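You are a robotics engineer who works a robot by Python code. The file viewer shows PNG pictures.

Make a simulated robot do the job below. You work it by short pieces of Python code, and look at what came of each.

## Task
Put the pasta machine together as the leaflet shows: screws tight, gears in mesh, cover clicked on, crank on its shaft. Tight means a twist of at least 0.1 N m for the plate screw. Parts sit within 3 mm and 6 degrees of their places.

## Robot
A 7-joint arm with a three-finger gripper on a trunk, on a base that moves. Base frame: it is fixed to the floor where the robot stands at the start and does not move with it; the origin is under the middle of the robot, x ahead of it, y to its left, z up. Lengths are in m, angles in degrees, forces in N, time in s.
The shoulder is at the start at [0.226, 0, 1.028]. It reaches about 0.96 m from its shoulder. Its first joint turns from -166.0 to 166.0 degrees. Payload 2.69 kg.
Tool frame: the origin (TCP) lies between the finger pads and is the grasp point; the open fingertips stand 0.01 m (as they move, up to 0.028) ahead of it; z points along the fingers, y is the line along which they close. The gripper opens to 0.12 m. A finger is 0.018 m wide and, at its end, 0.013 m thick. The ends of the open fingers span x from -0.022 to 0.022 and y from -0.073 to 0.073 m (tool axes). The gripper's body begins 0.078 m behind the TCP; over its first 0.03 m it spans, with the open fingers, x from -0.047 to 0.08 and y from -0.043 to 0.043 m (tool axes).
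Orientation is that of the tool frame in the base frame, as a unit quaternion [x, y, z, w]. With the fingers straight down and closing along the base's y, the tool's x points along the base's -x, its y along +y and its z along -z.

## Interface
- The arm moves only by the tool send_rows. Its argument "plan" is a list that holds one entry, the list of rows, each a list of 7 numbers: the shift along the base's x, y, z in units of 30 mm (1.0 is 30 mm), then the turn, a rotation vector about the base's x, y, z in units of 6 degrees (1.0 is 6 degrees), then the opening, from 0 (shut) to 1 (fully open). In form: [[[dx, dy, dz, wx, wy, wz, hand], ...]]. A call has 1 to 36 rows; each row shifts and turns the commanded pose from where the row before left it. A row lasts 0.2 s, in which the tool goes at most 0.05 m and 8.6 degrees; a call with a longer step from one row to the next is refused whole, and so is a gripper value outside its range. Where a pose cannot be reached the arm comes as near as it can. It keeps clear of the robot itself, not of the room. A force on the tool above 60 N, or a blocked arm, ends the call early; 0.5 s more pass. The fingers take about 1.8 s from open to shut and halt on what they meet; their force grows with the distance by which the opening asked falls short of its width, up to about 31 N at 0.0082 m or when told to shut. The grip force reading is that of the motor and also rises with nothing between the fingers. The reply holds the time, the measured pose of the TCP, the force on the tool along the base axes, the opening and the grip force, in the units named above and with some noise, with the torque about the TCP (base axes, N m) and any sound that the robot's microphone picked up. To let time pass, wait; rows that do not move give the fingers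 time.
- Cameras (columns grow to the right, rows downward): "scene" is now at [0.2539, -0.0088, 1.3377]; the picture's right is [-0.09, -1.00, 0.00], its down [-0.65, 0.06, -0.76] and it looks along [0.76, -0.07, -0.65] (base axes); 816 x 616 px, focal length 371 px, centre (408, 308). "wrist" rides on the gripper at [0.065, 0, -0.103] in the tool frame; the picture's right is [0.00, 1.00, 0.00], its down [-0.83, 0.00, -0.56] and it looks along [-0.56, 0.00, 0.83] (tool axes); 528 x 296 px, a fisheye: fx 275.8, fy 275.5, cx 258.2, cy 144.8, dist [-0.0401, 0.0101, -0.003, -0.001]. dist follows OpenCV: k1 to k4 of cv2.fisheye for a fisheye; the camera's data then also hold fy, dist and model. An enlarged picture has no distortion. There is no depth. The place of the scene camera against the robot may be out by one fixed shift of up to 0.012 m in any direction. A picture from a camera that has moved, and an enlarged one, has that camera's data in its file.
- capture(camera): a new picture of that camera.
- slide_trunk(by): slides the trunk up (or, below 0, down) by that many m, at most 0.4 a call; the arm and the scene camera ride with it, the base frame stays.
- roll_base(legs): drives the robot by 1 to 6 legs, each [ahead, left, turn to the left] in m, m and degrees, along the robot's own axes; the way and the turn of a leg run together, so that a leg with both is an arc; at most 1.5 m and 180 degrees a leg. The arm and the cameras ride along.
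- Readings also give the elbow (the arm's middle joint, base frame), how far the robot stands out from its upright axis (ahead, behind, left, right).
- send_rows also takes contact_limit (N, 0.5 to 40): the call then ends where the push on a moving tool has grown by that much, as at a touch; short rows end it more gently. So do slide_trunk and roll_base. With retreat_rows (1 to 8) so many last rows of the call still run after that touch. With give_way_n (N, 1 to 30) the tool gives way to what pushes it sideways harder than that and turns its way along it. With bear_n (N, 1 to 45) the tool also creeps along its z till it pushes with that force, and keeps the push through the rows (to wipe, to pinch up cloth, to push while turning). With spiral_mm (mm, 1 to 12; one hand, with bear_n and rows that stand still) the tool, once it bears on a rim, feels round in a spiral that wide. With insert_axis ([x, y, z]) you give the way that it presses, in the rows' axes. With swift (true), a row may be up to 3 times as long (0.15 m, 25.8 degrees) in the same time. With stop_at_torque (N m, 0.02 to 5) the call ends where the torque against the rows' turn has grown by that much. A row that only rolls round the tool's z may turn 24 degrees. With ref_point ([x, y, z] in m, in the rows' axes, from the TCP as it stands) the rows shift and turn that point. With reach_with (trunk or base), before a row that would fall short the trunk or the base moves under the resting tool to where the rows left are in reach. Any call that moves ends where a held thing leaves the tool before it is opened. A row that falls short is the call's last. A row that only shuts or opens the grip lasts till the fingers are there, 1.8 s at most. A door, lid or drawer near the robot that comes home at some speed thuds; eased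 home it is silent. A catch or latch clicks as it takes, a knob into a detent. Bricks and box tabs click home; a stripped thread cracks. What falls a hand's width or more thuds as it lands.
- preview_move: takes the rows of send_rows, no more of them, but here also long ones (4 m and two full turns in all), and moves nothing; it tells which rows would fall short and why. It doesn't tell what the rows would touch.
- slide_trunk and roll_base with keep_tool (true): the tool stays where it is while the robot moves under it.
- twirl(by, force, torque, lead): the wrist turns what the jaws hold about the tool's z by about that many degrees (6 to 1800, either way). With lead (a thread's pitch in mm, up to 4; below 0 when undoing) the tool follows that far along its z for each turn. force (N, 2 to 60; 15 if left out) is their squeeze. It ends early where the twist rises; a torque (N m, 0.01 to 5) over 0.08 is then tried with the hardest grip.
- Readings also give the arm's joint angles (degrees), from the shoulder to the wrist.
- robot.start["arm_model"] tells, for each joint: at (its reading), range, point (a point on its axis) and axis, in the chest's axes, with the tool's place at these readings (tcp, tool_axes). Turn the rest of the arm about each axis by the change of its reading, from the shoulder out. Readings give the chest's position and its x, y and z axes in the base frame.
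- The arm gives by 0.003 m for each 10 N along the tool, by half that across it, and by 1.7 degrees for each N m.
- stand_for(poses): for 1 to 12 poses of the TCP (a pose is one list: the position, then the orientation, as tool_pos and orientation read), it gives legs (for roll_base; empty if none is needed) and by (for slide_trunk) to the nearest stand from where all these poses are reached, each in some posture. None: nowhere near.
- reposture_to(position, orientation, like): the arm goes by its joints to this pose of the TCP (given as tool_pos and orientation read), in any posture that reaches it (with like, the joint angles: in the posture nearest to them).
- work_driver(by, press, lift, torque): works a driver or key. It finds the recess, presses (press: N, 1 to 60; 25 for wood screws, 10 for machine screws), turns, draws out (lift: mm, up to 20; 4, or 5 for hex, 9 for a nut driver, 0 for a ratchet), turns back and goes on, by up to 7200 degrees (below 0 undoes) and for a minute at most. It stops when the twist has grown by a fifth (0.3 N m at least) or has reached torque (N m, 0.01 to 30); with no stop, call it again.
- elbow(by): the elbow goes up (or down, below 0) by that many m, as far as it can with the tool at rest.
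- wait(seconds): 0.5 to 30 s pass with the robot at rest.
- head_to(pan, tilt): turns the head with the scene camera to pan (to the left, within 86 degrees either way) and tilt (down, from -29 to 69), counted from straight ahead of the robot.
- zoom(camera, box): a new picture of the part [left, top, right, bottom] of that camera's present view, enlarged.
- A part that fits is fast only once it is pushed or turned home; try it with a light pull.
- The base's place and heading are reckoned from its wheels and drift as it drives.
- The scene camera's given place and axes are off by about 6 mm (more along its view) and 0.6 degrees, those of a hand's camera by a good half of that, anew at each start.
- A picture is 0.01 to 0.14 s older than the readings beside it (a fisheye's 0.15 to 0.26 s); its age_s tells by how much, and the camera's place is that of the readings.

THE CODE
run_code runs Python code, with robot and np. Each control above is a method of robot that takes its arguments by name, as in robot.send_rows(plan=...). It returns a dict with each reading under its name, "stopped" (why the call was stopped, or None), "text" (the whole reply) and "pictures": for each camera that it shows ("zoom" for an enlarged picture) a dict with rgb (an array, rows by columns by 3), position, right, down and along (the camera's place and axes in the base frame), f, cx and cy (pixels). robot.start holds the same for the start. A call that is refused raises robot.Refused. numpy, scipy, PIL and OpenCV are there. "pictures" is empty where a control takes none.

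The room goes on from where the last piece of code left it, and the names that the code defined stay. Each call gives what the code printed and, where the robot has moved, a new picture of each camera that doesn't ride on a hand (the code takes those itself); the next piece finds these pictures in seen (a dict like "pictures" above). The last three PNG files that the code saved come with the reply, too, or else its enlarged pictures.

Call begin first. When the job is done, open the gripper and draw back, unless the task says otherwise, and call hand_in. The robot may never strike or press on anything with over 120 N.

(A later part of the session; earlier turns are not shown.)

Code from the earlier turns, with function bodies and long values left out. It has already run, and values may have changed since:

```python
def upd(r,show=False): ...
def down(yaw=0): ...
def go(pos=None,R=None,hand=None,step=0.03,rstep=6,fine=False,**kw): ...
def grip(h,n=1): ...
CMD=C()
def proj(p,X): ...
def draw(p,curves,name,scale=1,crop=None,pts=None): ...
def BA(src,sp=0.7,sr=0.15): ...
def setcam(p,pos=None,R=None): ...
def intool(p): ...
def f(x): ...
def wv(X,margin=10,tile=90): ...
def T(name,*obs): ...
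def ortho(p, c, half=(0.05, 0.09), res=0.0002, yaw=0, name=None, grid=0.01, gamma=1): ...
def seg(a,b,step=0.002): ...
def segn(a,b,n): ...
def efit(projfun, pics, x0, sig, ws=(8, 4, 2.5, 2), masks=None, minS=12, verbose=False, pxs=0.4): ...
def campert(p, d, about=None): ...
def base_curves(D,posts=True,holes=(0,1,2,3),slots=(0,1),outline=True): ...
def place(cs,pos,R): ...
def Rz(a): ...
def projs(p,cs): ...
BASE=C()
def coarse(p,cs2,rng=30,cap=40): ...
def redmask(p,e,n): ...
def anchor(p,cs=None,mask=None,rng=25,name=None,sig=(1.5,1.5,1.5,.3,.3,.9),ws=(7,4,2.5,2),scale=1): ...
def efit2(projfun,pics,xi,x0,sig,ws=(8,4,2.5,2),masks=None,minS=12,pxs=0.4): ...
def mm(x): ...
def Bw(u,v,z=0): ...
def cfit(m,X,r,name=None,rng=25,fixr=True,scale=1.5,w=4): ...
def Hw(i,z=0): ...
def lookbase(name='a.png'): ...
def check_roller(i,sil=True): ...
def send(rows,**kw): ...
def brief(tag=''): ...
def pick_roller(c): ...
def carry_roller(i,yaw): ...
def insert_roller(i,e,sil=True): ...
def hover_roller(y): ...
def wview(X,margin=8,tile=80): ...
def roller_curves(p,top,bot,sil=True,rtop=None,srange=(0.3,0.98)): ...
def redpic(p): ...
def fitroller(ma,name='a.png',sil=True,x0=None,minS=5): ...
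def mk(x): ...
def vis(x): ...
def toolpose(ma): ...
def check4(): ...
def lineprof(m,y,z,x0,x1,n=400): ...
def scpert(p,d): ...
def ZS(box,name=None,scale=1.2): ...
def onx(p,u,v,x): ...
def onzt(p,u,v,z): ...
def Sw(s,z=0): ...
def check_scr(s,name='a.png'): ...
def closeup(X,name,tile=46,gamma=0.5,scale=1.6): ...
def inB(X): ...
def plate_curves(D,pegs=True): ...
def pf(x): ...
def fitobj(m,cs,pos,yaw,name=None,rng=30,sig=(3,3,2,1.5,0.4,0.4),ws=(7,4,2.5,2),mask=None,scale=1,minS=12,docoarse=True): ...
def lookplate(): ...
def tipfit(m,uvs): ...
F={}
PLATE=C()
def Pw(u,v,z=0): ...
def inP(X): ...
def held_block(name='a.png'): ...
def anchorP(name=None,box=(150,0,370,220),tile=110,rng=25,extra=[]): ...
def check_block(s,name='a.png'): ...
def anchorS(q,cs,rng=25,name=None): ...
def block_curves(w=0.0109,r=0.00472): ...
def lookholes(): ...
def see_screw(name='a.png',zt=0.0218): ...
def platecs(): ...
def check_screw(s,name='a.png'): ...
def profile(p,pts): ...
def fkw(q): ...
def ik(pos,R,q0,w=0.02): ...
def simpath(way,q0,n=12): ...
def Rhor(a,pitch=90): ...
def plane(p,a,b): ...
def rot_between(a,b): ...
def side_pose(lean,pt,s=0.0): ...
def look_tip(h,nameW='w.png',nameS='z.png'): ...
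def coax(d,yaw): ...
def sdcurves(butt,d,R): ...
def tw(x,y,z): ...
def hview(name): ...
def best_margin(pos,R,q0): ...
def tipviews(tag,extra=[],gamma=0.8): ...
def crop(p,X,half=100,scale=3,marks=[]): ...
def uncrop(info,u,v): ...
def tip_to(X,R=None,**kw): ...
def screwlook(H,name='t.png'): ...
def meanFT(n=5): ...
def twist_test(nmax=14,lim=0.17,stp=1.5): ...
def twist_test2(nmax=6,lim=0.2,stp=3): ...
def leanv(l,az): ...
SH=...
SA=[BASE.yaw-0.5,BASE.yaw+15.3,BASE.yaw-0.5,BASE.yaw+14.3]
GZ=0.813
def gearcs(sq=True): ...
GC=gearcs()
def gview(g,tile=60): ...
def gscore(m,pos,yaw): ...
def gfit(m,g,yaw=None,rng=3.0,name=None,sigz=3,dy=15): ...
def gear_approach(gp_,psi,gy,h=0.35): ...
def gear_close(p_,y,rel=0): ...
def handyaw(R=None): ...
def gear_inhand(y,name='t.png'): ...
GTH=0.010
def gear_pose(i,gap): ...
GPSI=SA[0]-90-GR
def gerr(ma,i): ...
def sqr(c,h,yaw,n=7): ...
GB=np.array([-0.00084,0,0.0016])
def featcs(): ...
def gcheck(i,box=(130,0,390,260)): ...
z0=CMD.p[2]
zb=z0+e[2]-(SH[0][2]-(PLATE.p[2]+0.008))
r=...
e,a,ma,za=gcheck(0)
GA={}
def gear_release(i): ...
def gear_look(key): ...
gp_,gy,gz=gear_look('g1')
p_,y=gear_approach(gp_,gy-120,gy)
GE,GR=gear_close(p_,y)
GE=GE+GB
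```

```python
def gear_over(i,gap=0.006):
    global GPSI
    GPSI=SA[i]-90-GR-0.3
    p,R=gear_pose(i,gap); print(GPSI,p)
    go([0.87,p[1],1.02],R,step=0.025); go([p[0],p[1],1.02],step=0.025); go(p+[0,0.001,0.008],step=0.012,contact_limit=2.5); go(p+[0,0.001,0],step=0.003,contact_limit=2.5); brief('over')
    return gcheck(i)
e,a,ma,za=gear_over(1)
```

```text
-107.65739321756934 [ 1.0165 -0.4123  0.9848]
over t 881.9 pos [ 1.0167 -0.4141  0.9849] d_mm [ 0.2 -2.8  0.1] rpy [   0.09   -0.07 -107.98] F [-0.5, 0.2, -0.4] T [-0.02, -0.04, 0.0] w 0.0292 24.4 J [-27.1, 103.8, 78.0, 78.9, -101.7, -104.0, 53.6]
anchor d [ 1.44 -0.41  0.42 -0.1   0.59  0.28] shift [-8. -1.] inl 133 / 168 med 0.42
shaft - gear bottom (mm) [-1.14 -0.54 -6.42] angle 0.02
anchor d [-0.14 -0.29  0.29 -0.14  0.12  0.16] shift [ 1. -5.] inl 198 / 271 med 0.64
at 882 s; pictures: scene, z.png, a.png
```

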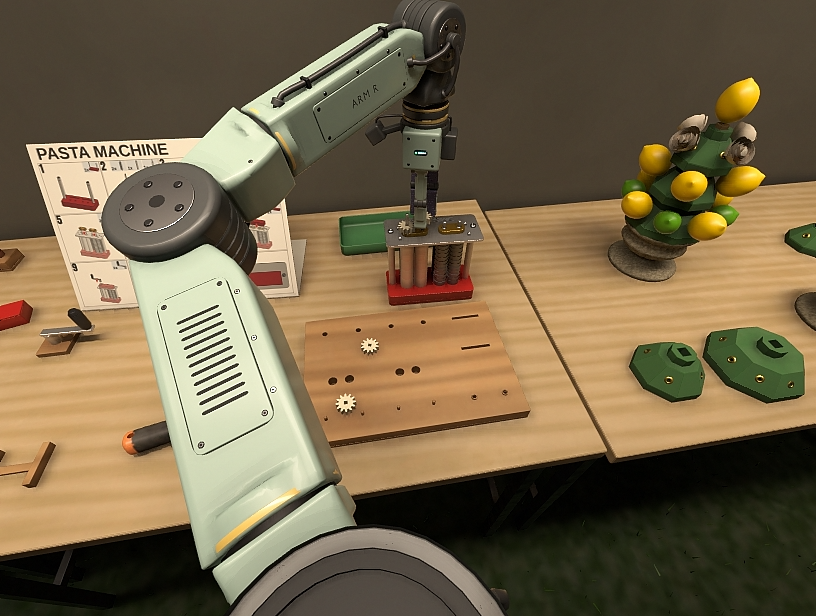

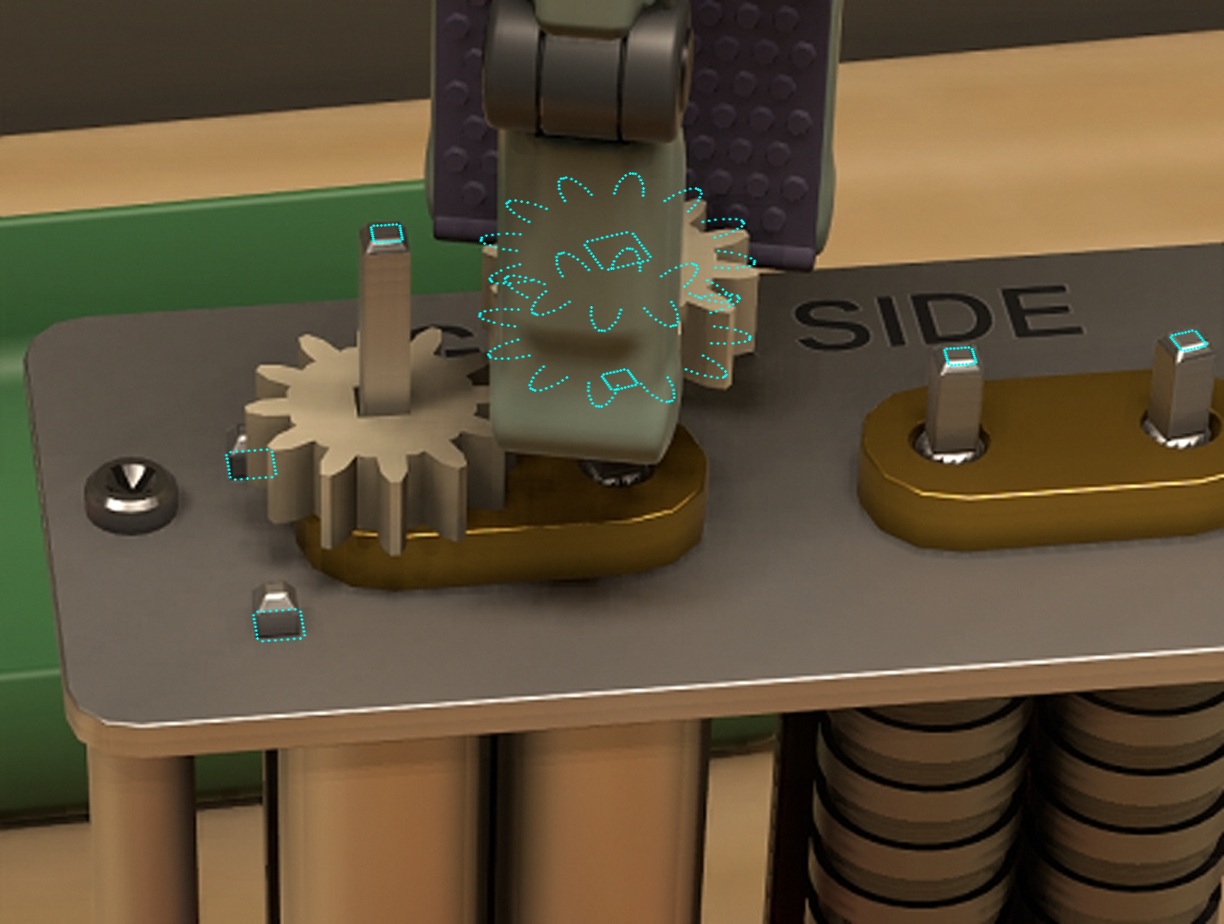

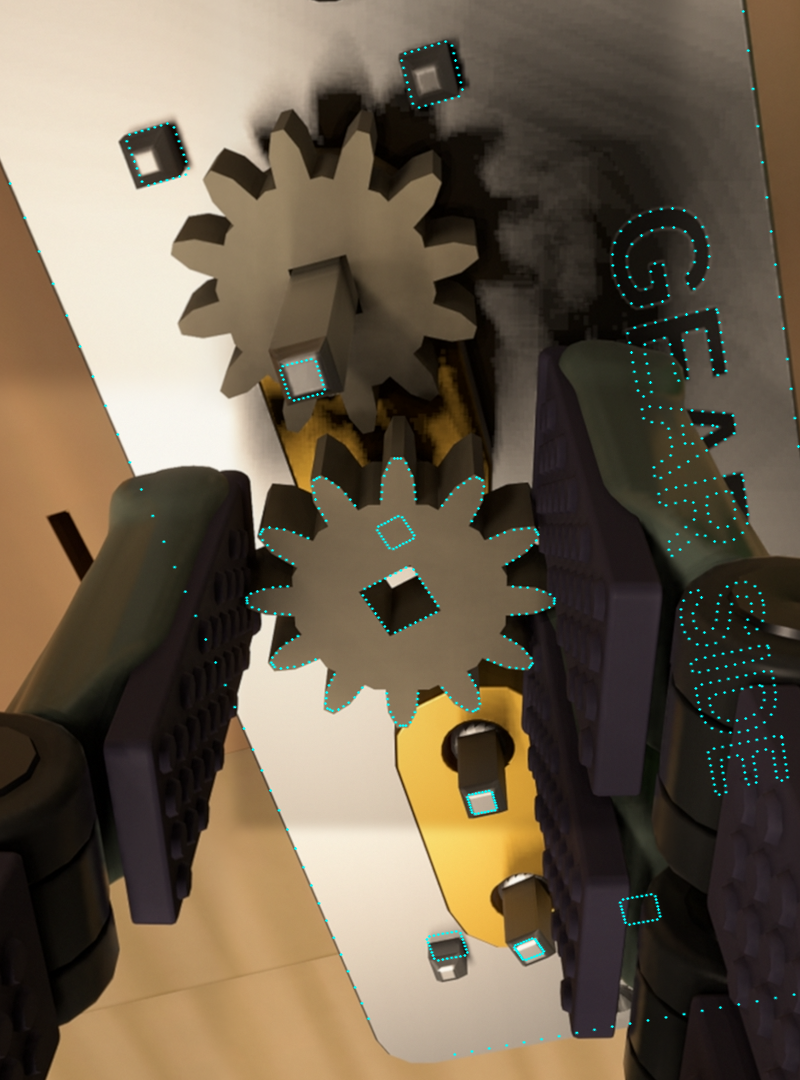

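```python
go(CMD.p+[-0.0009,0,-0.0025],step=0.002,contact_limit=2.5); brief('corr')
e,a,ma,za=gcheck(1)
```

```text
corr t 882.8 pos [ 1.0154 -0.4139  0.9833] d_mm [-0.2 -2.6  1. ] rpy [  -0.09    0.07 -107.98] F [0.2, -0.4, 0.2] T [-0.01, 0.0, -0.04] w 0.0292 24.3 J [-27.4, 104.1, 78.9, 79.4, -102.2, -103.3, 53.4]
anchor d [ 1.37 -0.21 -0.22 -0.07  0.65  0.3 ] shift [-6.  3.] inl 145 / 178 med 0.45
shaft - gear bottom (mm) [-0.13 -0.75 -3.28] angle -0.0
anchor d [-0.43 -0.49 -0.08 -0.1   0.08  0.16] shift [ 1. -5.] inl 196 / 268 med 0.58
at 883 s; pictures: scene, z.png, a.png
```

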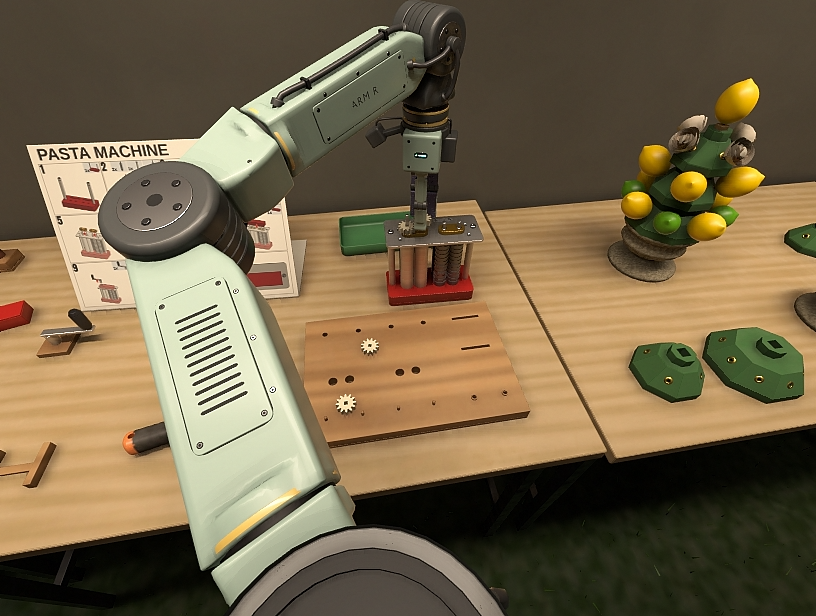

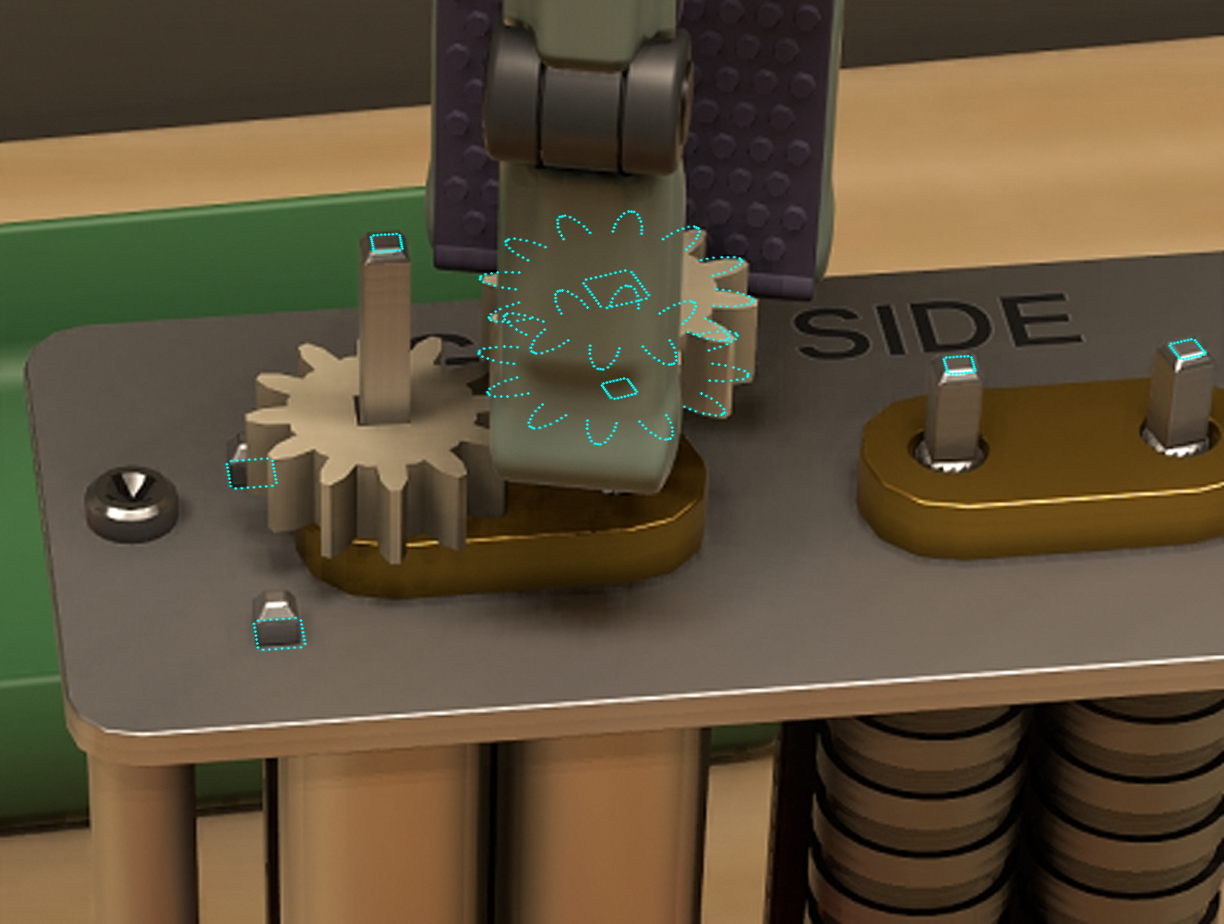

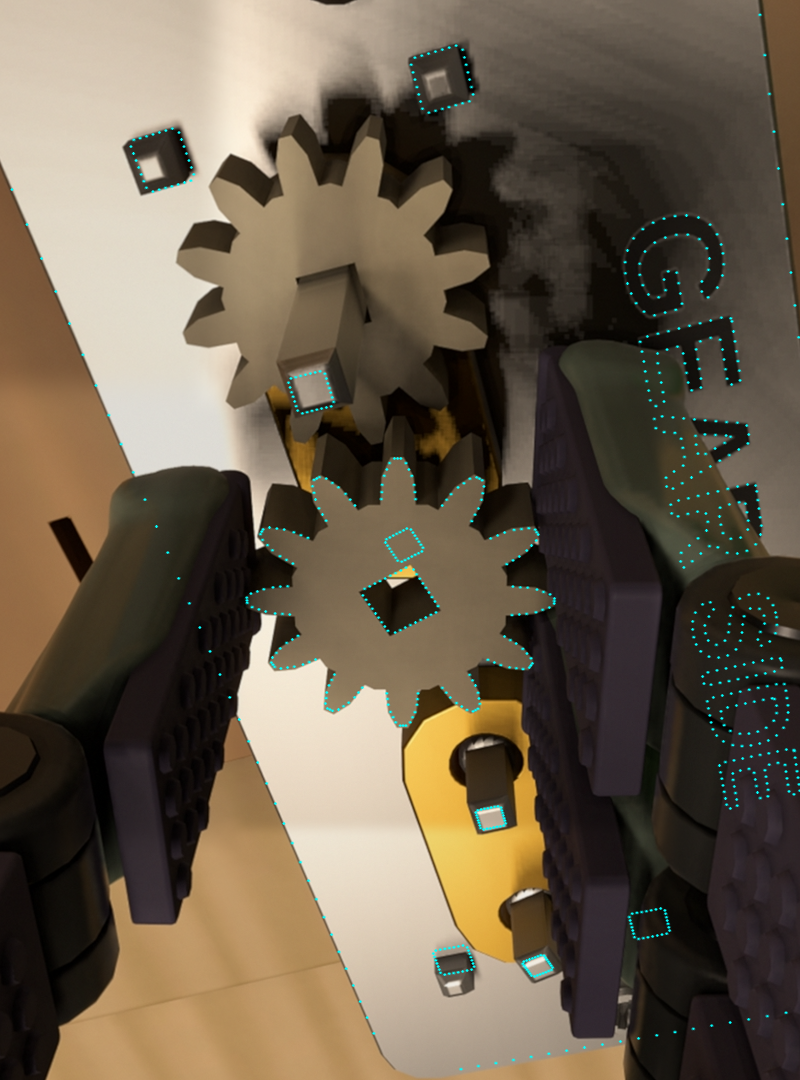

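```python
def gear_down(i,e):
    z0=CMD.p[2]; zb=z0+e[2]-(SH[i][2]-(PLATE.p[2]+0.008)); print('expected seat z',zb)
    r=go([CMD.p[0],CMD.p[1],zb-0.004],step=0.001,contact_limit=3.5); brief('seat')
    print('above seat mm',(CMD.p[2]-zb)*1000)
    return gcheck(i)
go(CMD.p+[0,-0.0003,-0.0008],step=0.002,contact_limit=3); e[2]+=0.0008
e,a,ma,za=gear_down(1,e)
```

```text
expected seat z 0.967821102370374
STOPPED: stopped in row 18: the force on the tool changed by as much as was ask
seat t 887.4 pos [ 1.0138 -0.4148  0.9686] d_mm [-1.8 -3.2  0. ] rpy [   0.09   -0.07 -107.98] F [0.2, 0.7, 0.6] T [0.0, 0.0, 0.0] w 0.0292 23.8 J [-27.8, 102.7, 79.2, 80.9, -101.2, -102.4, 52.8]
above seat mm 0.7788976296260186
anchor d [-0.06 -0.39 -0.3   0.28  0.29  0.11] shift [ 3. -1.] inl 136 / 174 med 0.34
shaft - gear bottom (mm) [ 1.11 -0.46 10.51] angle 0.19
anchor d [-0.7  -0.38 -0.1  -0.09  0.06  0.13] shift [ 1. -5.] inl 152 / 230 med 0.68
at 887 s; pictures: scene, z.png, a.png
```

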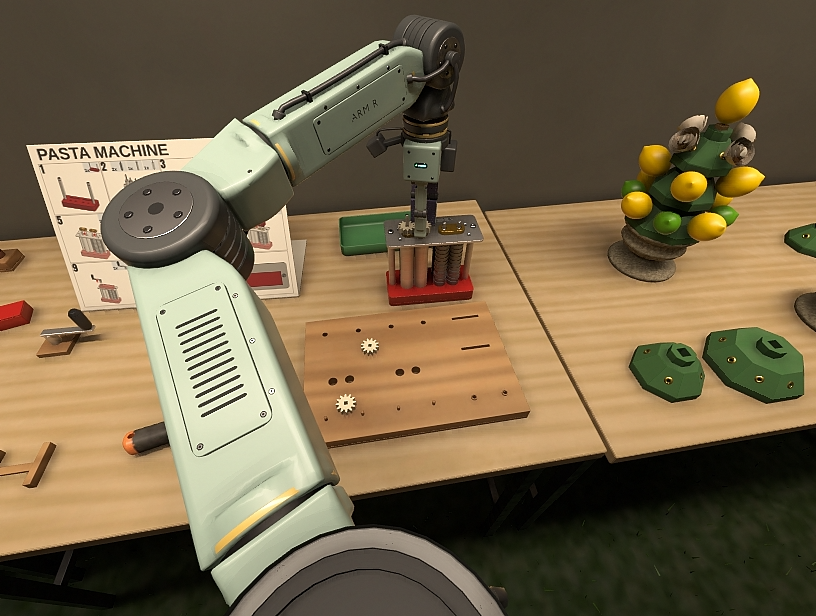

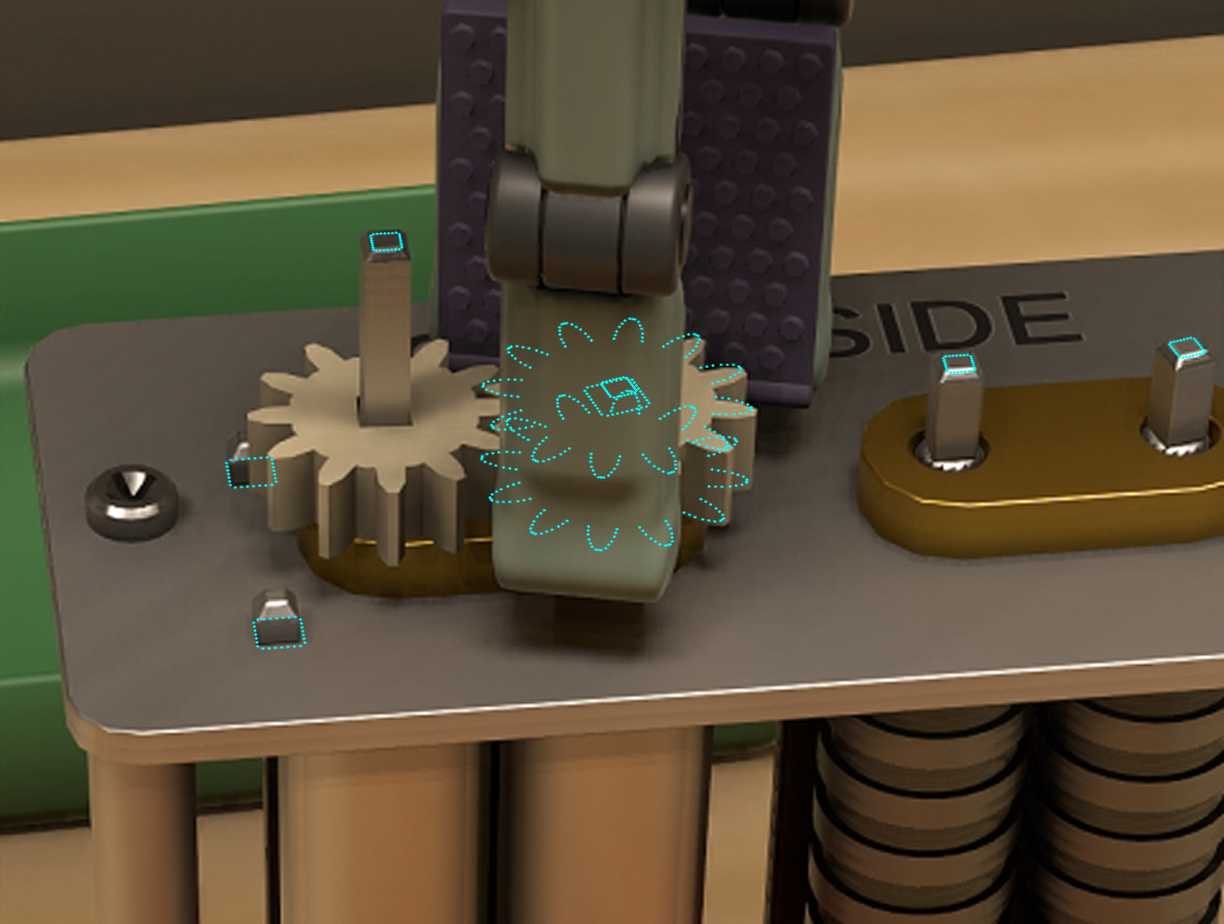

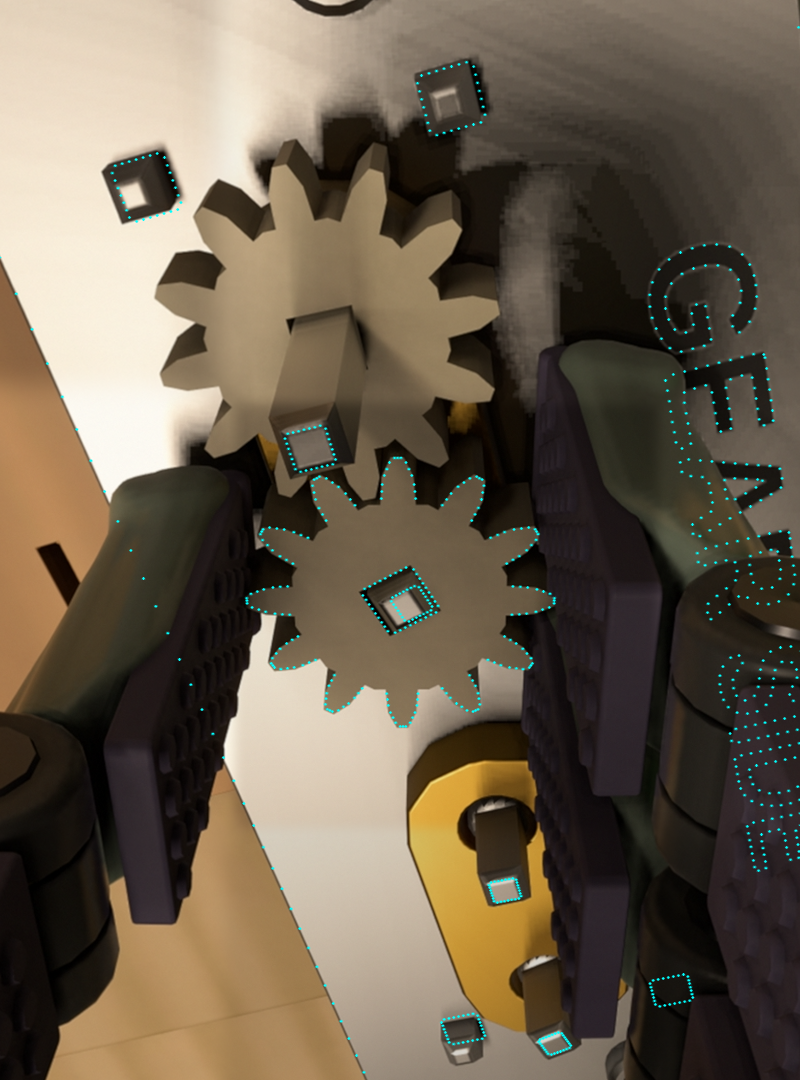

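```python
gear_release(1)
gp_,gy,gz=gear_look('g3')
```

```text
NOTE: ['mean force: [0.14, 0.24, 0.1]']
  NOTE: ['mean force: [0.3, -0.44, 0.38]']
open t 888.7 pos [ 1.0138 -0.4148  0.9686] d_mm [-1.8 -3.2  0. ] rpy [   0.09   -0.07 -107.98] F [-1.4, -0.4, 0.1] T [-0.04, 0.01, 0.0] w 0.0422 0.1 J [-27.8, 102.7, 79.2, 80.9, -101.2, -102.4, 52.8]
up t 890.8 pos [ 1.0164 -0.4149  1.0129] d_mm [ 0.8 -3.3  0.9] rpy [   0.09   -0.07 -107.98] F [-0.8, -0.6, 0.6] T [-0.01, 0.02, 0.0] w 0.0422 0.0 J [-26.0, 105.5, 76.3, 76.3, -102.5, -106.6, 54.3]
anchor d [ 2.09 -2.    0.74  0.26  0.41  0.1 ] shift [-14. -10.] inl 174 / 201 med 0.28
gear [ 1.0167 -0.413   0.9502] at z [ 1.0162 -0.414   0.9474] yaw 12.7 inl 205 / 216 tool [-0.99  1.44 61.82]
gear-top vs expected mm [-0.23  1.07  2.73] angle vs base 15.1
over g3 t 893.7 pos [ 0.871  -0.3332  0.8973] d_mm [-0.6 -3.7 -2.7] rpy [ -0.16  -0.   -92.43] F [0.4, -0.9, 0.3] T [-0.04, 0.01, 0.03] w 0.0422 0.2 J [-53.0, 96.5, 78.7, 119.5, -101.3, -96.5, 24.7]
gear [ 0.8726 -0.2977  0.8187] at z [ 0.8725 -0.2982  0.816 ] yaw -18.7 inl 195 / 216 tool [31.83 -0.1  81.25]
at 894 s; pictures: scene, a.png, t.png
```

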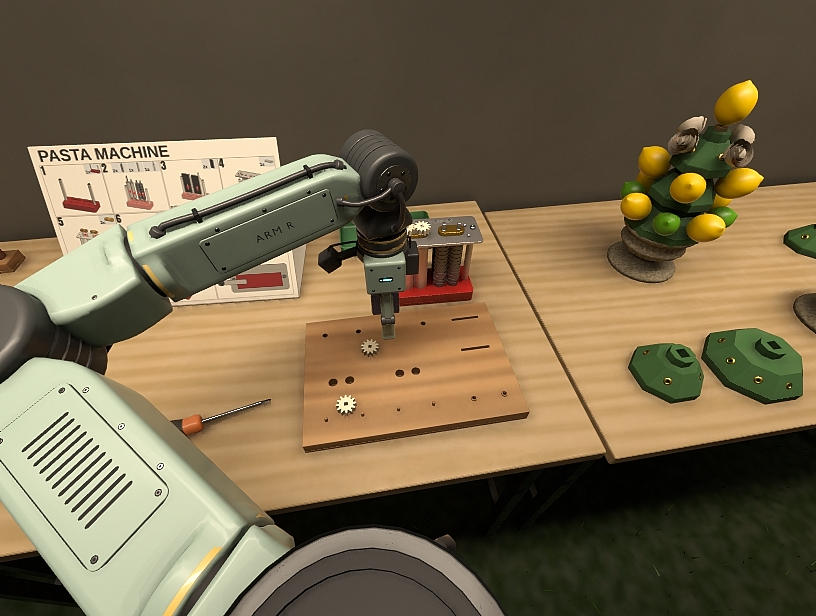

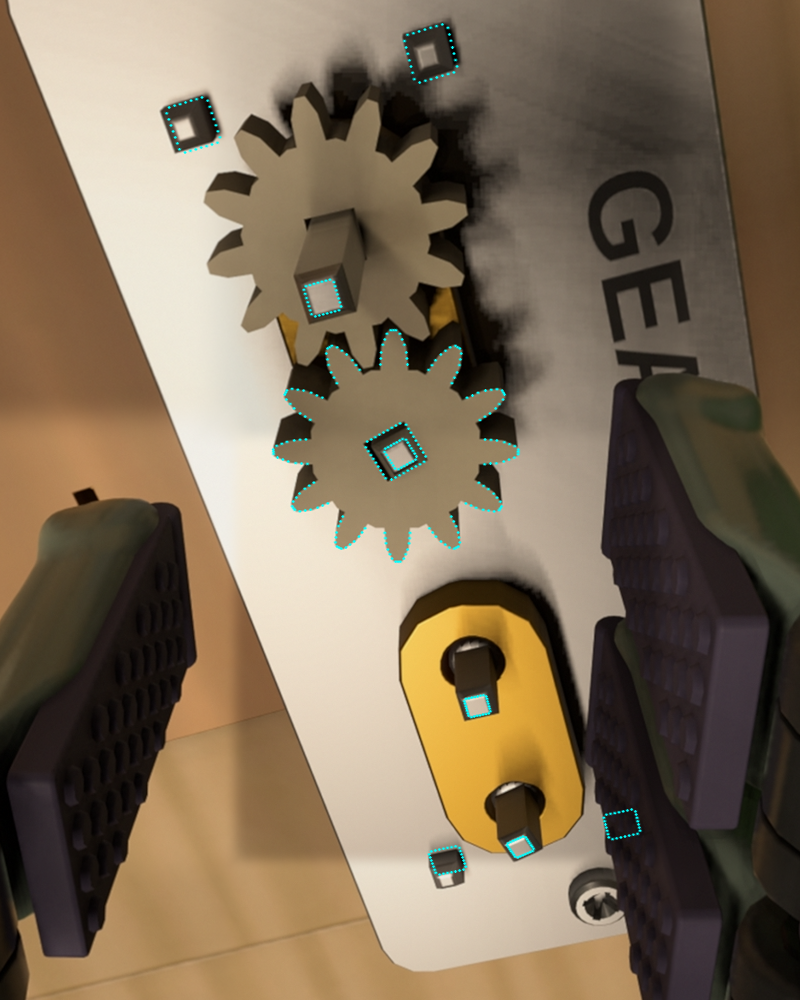

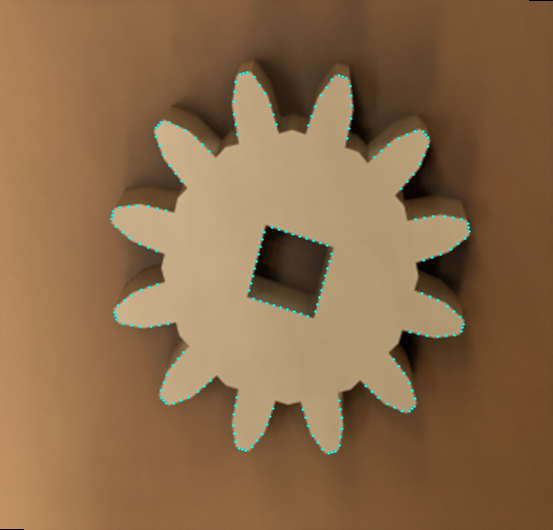

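```python
G3=(gp_,gy)
g=np.r_[F['g4'][:2],GZ+0.003]
go([g[0],g[1]-0.03,0.90],down(-92),hand=0.35,step=0.025); brief('over g4')
m=wv([g+v for v in ([0.04,0,0],[-0.04,0,0],[0,0.035,0],[0,-0.04,0])],margin=2,tile=70)
gp_,gy,gz=gfit(m,g,rng=4.5)
o=ortho(m,gp_-[0,0,0.006],half=(0.045,0.045),res=0.0001,yaw=0,grid=0.01,name='t.png')
```

```text
over g4 t 895.2 pos [ 0.7686 -0.2842  0.9011] d_mm [-0.7 -1.4  1.1] rpy [ -0.16  -0.   -92.43] F [-0.1, 0.0, -0.4] T [0.01, 0.03, -0.05] w 0.0422 0.1 J [-68.2, 93.7, 72.2, 138.0, -105.9, -98.9, 20.9]
gear [ 0.7692 -0.2519  0.8144] at z [ 0.7693 -0.2516  0.816 ] yaw 0.0 inl 209 / 216 tool [30.89 -1.17 85.55]
at 895 s; pictures: scene, t.png
```

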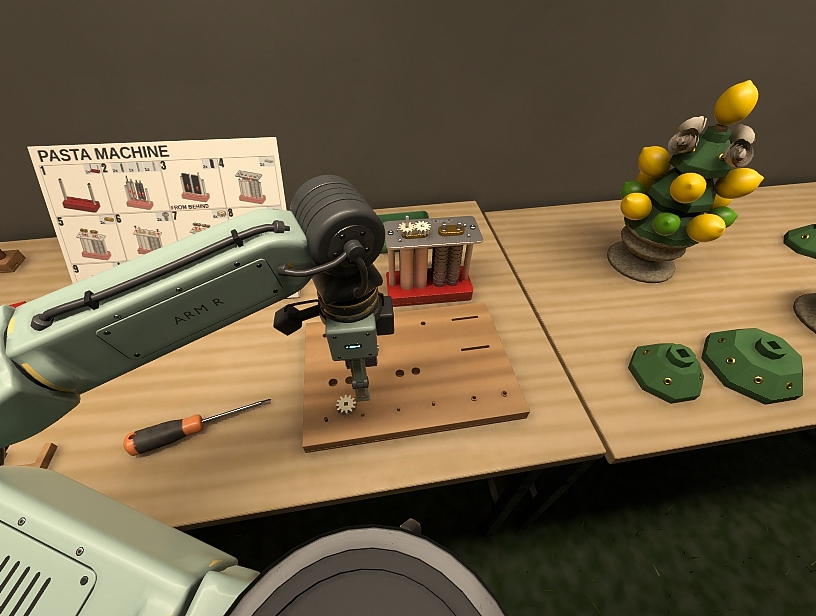

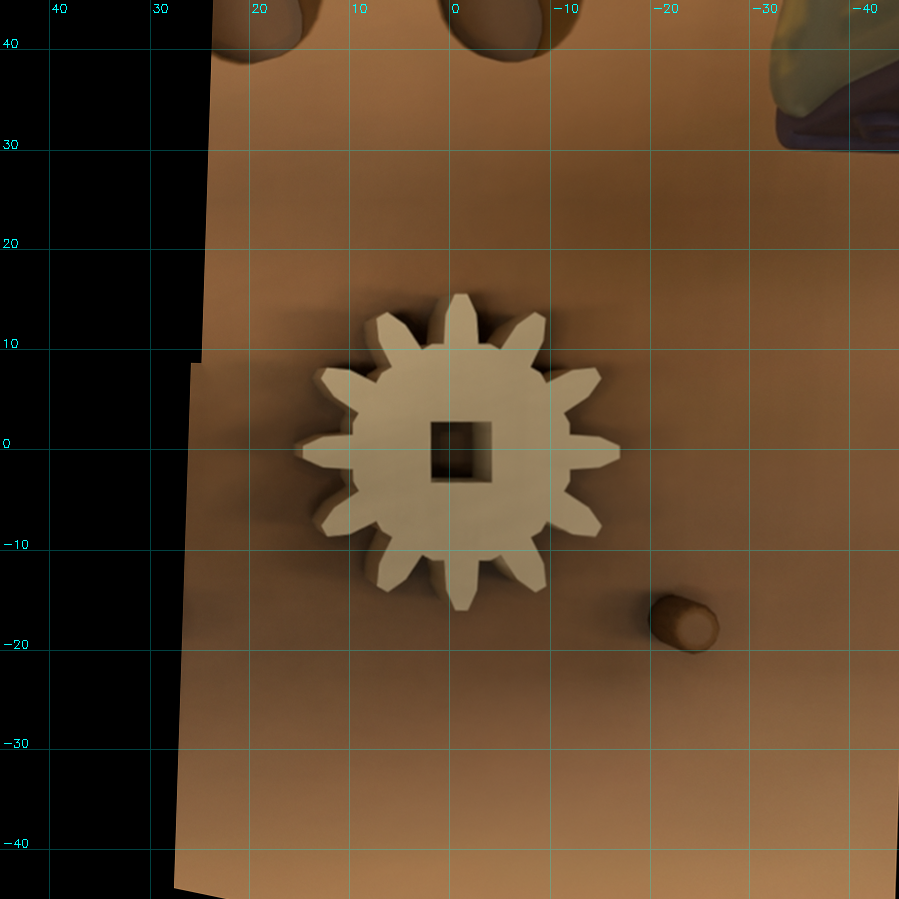

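```python
p_,y=gear_approach(gp_,gy-90,gy)
GE,GR=gear_close(p_,y)
GE=GE+GB
go([0.80,-0.30,0.95],step=0.025)
e,a,ma,za=gear_over(2)
```

```text
pre t 896.4 pos [ 0.7672 -0.2537  0.8581] d_mm [-1.1 -1.8  0.1] rpy [ -0.24  -0.08 -90.  ] F [0.1, -0.3, -0.6] T [-0.02, -0.01, -0.01] w 0.0422 0.0 J [-75.1, 94.2, 78.5, 139.8, -101.7, -94.1, 24.7]
gear [ 0.7716 -0.2494  0.8135] at z [ 0.7716 -0.249   0.8144] yaw -0.0 inl 203 / 216 tool [ 2.49  3.26 44.53]
STOPPED: stopped in row 11: the force on the tool changed by as much as was ask
touch t 900.1 pos [ 0.7715 -0.2513  0.8309] d_mm [ 0.8 -1.9  0. ] rpy [ -0.16   0.   -90.  ] F [0.1, 0.0, -0.3] T [-0.03, -0.02, 0.0] w 0.0422 0.0 J [-75.0, 92.3, 82.9, 140.0, -97.0, -92.9, 25.1]
gear [ 0.7703 -0.2503  0.8128] at z [ 0.7703 -0.2502  0.8129] yaw -0.4 inl 193 / 216 tool [-0.85 -0.4  18.13]
centred t 900.3 pos [ 0.7715 -0.2513  0.8309] d_mm [ 1.4 -1.3 -0.8] rpy [ -0.16   0.   -90.  ] F [0.6, -0.7, 0.5] T [-0.01, 0.0, 0.01] w 0.0422 0.1 J [-75.0, 92.3, 82.9, 139.9, -97.0, -92.9, 25.1]
  NOTE: ['mean force: [-0.35, -0.07, 0.33]']
  NOTE: ['mean force: [0.08, -0.08, 0.39]']
closed t 901.9 pos [ 0.7715 -0.2513  0.831 ] d_mm [ 1.4 -1.3 -0.7] rpy [ -0.16   0.   -90.  ] F [0.1, -0.1, 1.1] T [-0.02, -0.01, 0.0] w 0.0294 23.5 J [-75.0, 92.3, 82.9, 139.9, -97.0, -92.9, 25.1]
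lifted t 903.2 pos [ 0.7695 -0.2539  0.8622] d_mm [-0.6 -3.9  0.5] rpy [ -0.16   0.   -90.  ] F [-0.2, 0.4, -0.3] T [0.0, 0.01, -0.01] w 0.0294 23.6 J [-74.6, 93.9, 77.6, 139.1, -102.1, -95.1, 24.8]
gear [ 0.771  -0.2507  0.8438] at z [ 0.771  -0.251   0.8432] yaw -0.3 inl 190 / 207 tool [-0.69  0.9  17.94]
in hand [-0.69  0.9  17.94] rel -0.3
-92.8791089071242 [ 1.0146 -0.4519  0.9842]
over t 910.8 pos [ 1.0143 -0.454   0.9835] d_mm [-0.3 -3.1 -0.7] rpy [ -0.     0.16 -93.16] F [-0.7, -0.1, -0.2] T [-0.03, -0.02, 0.05] w 0.0294 23.7 J [-22.5, 108.3, 83.1, 76.1, -106.5, -100.8, 37.2]
anchor d [ 1.26 -1.53  0.59  0.45  0.55  0.21] shift [ -6. -10.] inl 230 / 272 med 0.4
shaft - gear bottom (mm) [-0.98  0.29 -6.58] angle 0.09
anchor d [ 0.85  0.02 -0.93 -0.22  0.1   0.17] shift [ 2. -5.] inl 141 / 225 med 0.5
at 911 s; pictures: scene, t.png, z.png, a.png
```

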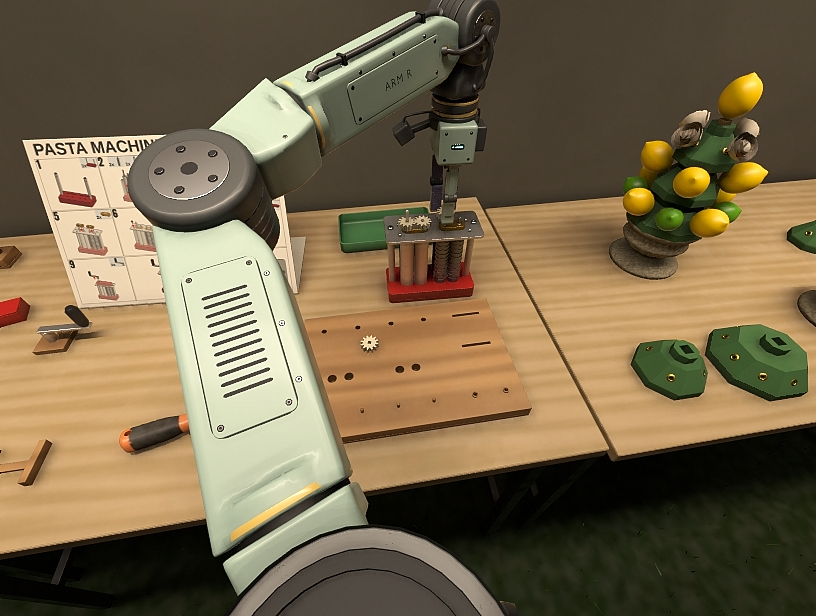

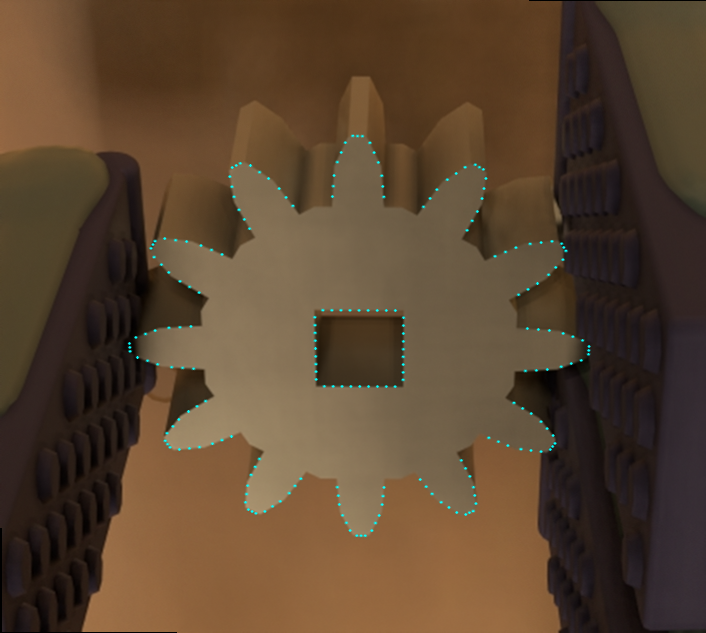

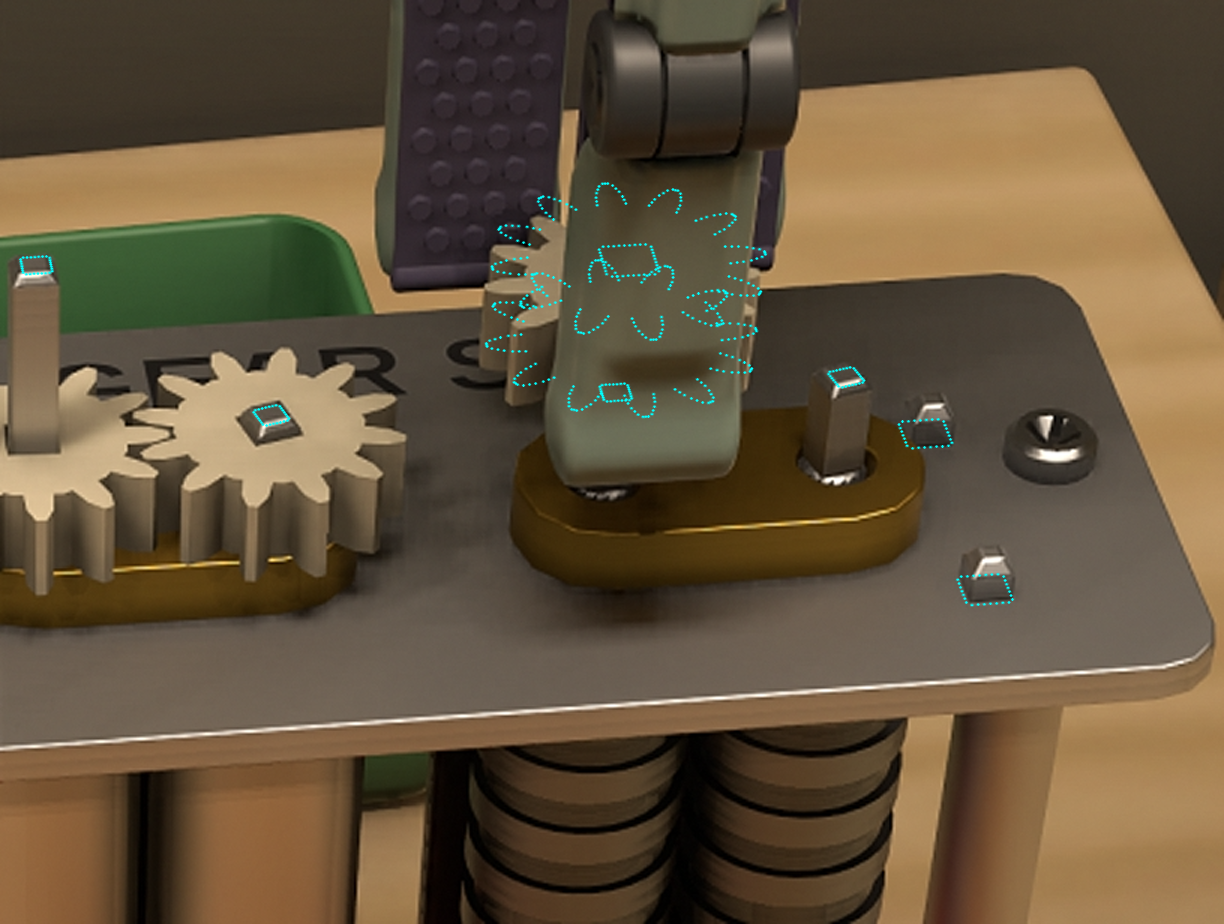

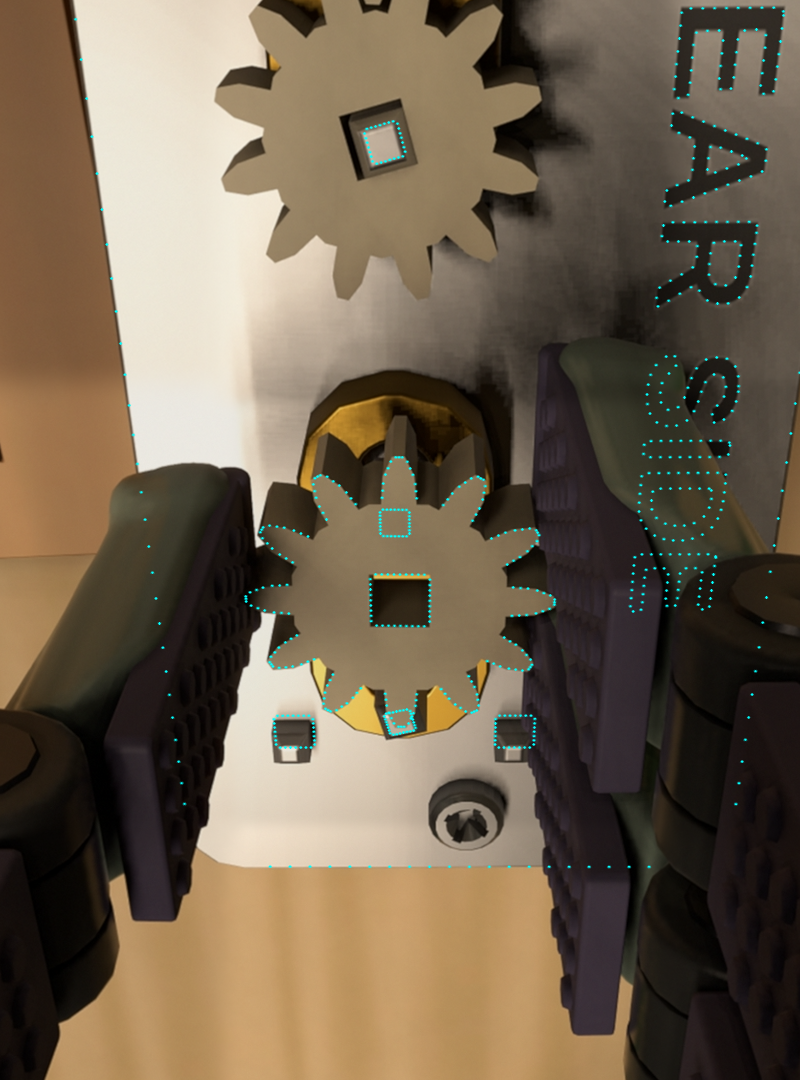

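```python
_gcheck=gcheck
def settle(): upd(robot.wait(seconds=0.5))
def gcheck(i,box=(130,0,390,260)):
    settle(); return _gcheck(i,box)
e,a,ma,za=gcheck(2); brief('')
```

```text
anchor d [ 0.5  -1.23 -0.72  0.43  0.57  0.22] shift [ 3. -4.] inl 230 / 279 med 0.43
shaft - gear bottom (mm) [-0.22  0.   -5.26] angle 0.09
anchor d [ 1.    0.17 -0.64 -0.22  0.12  0.15] shift [ 2. -5.] inl 150 / 222 med 0.45
 t 911.3 pos [ 1.0145 -0.4543  0.9835] d_mm [-0.1 -3.4 -0.7] rpy [ -0.08   0.08 -93.16] F [-0.3, 0.1, -0.2] T [0.02, 0.0, 0.01] w 0.0294 23.9 J [-22.5, 108.3, 83.1, 76.1, -106.4, -100.8, 37.2]
at 911 s; pictures: scene, z.png, a.png
```

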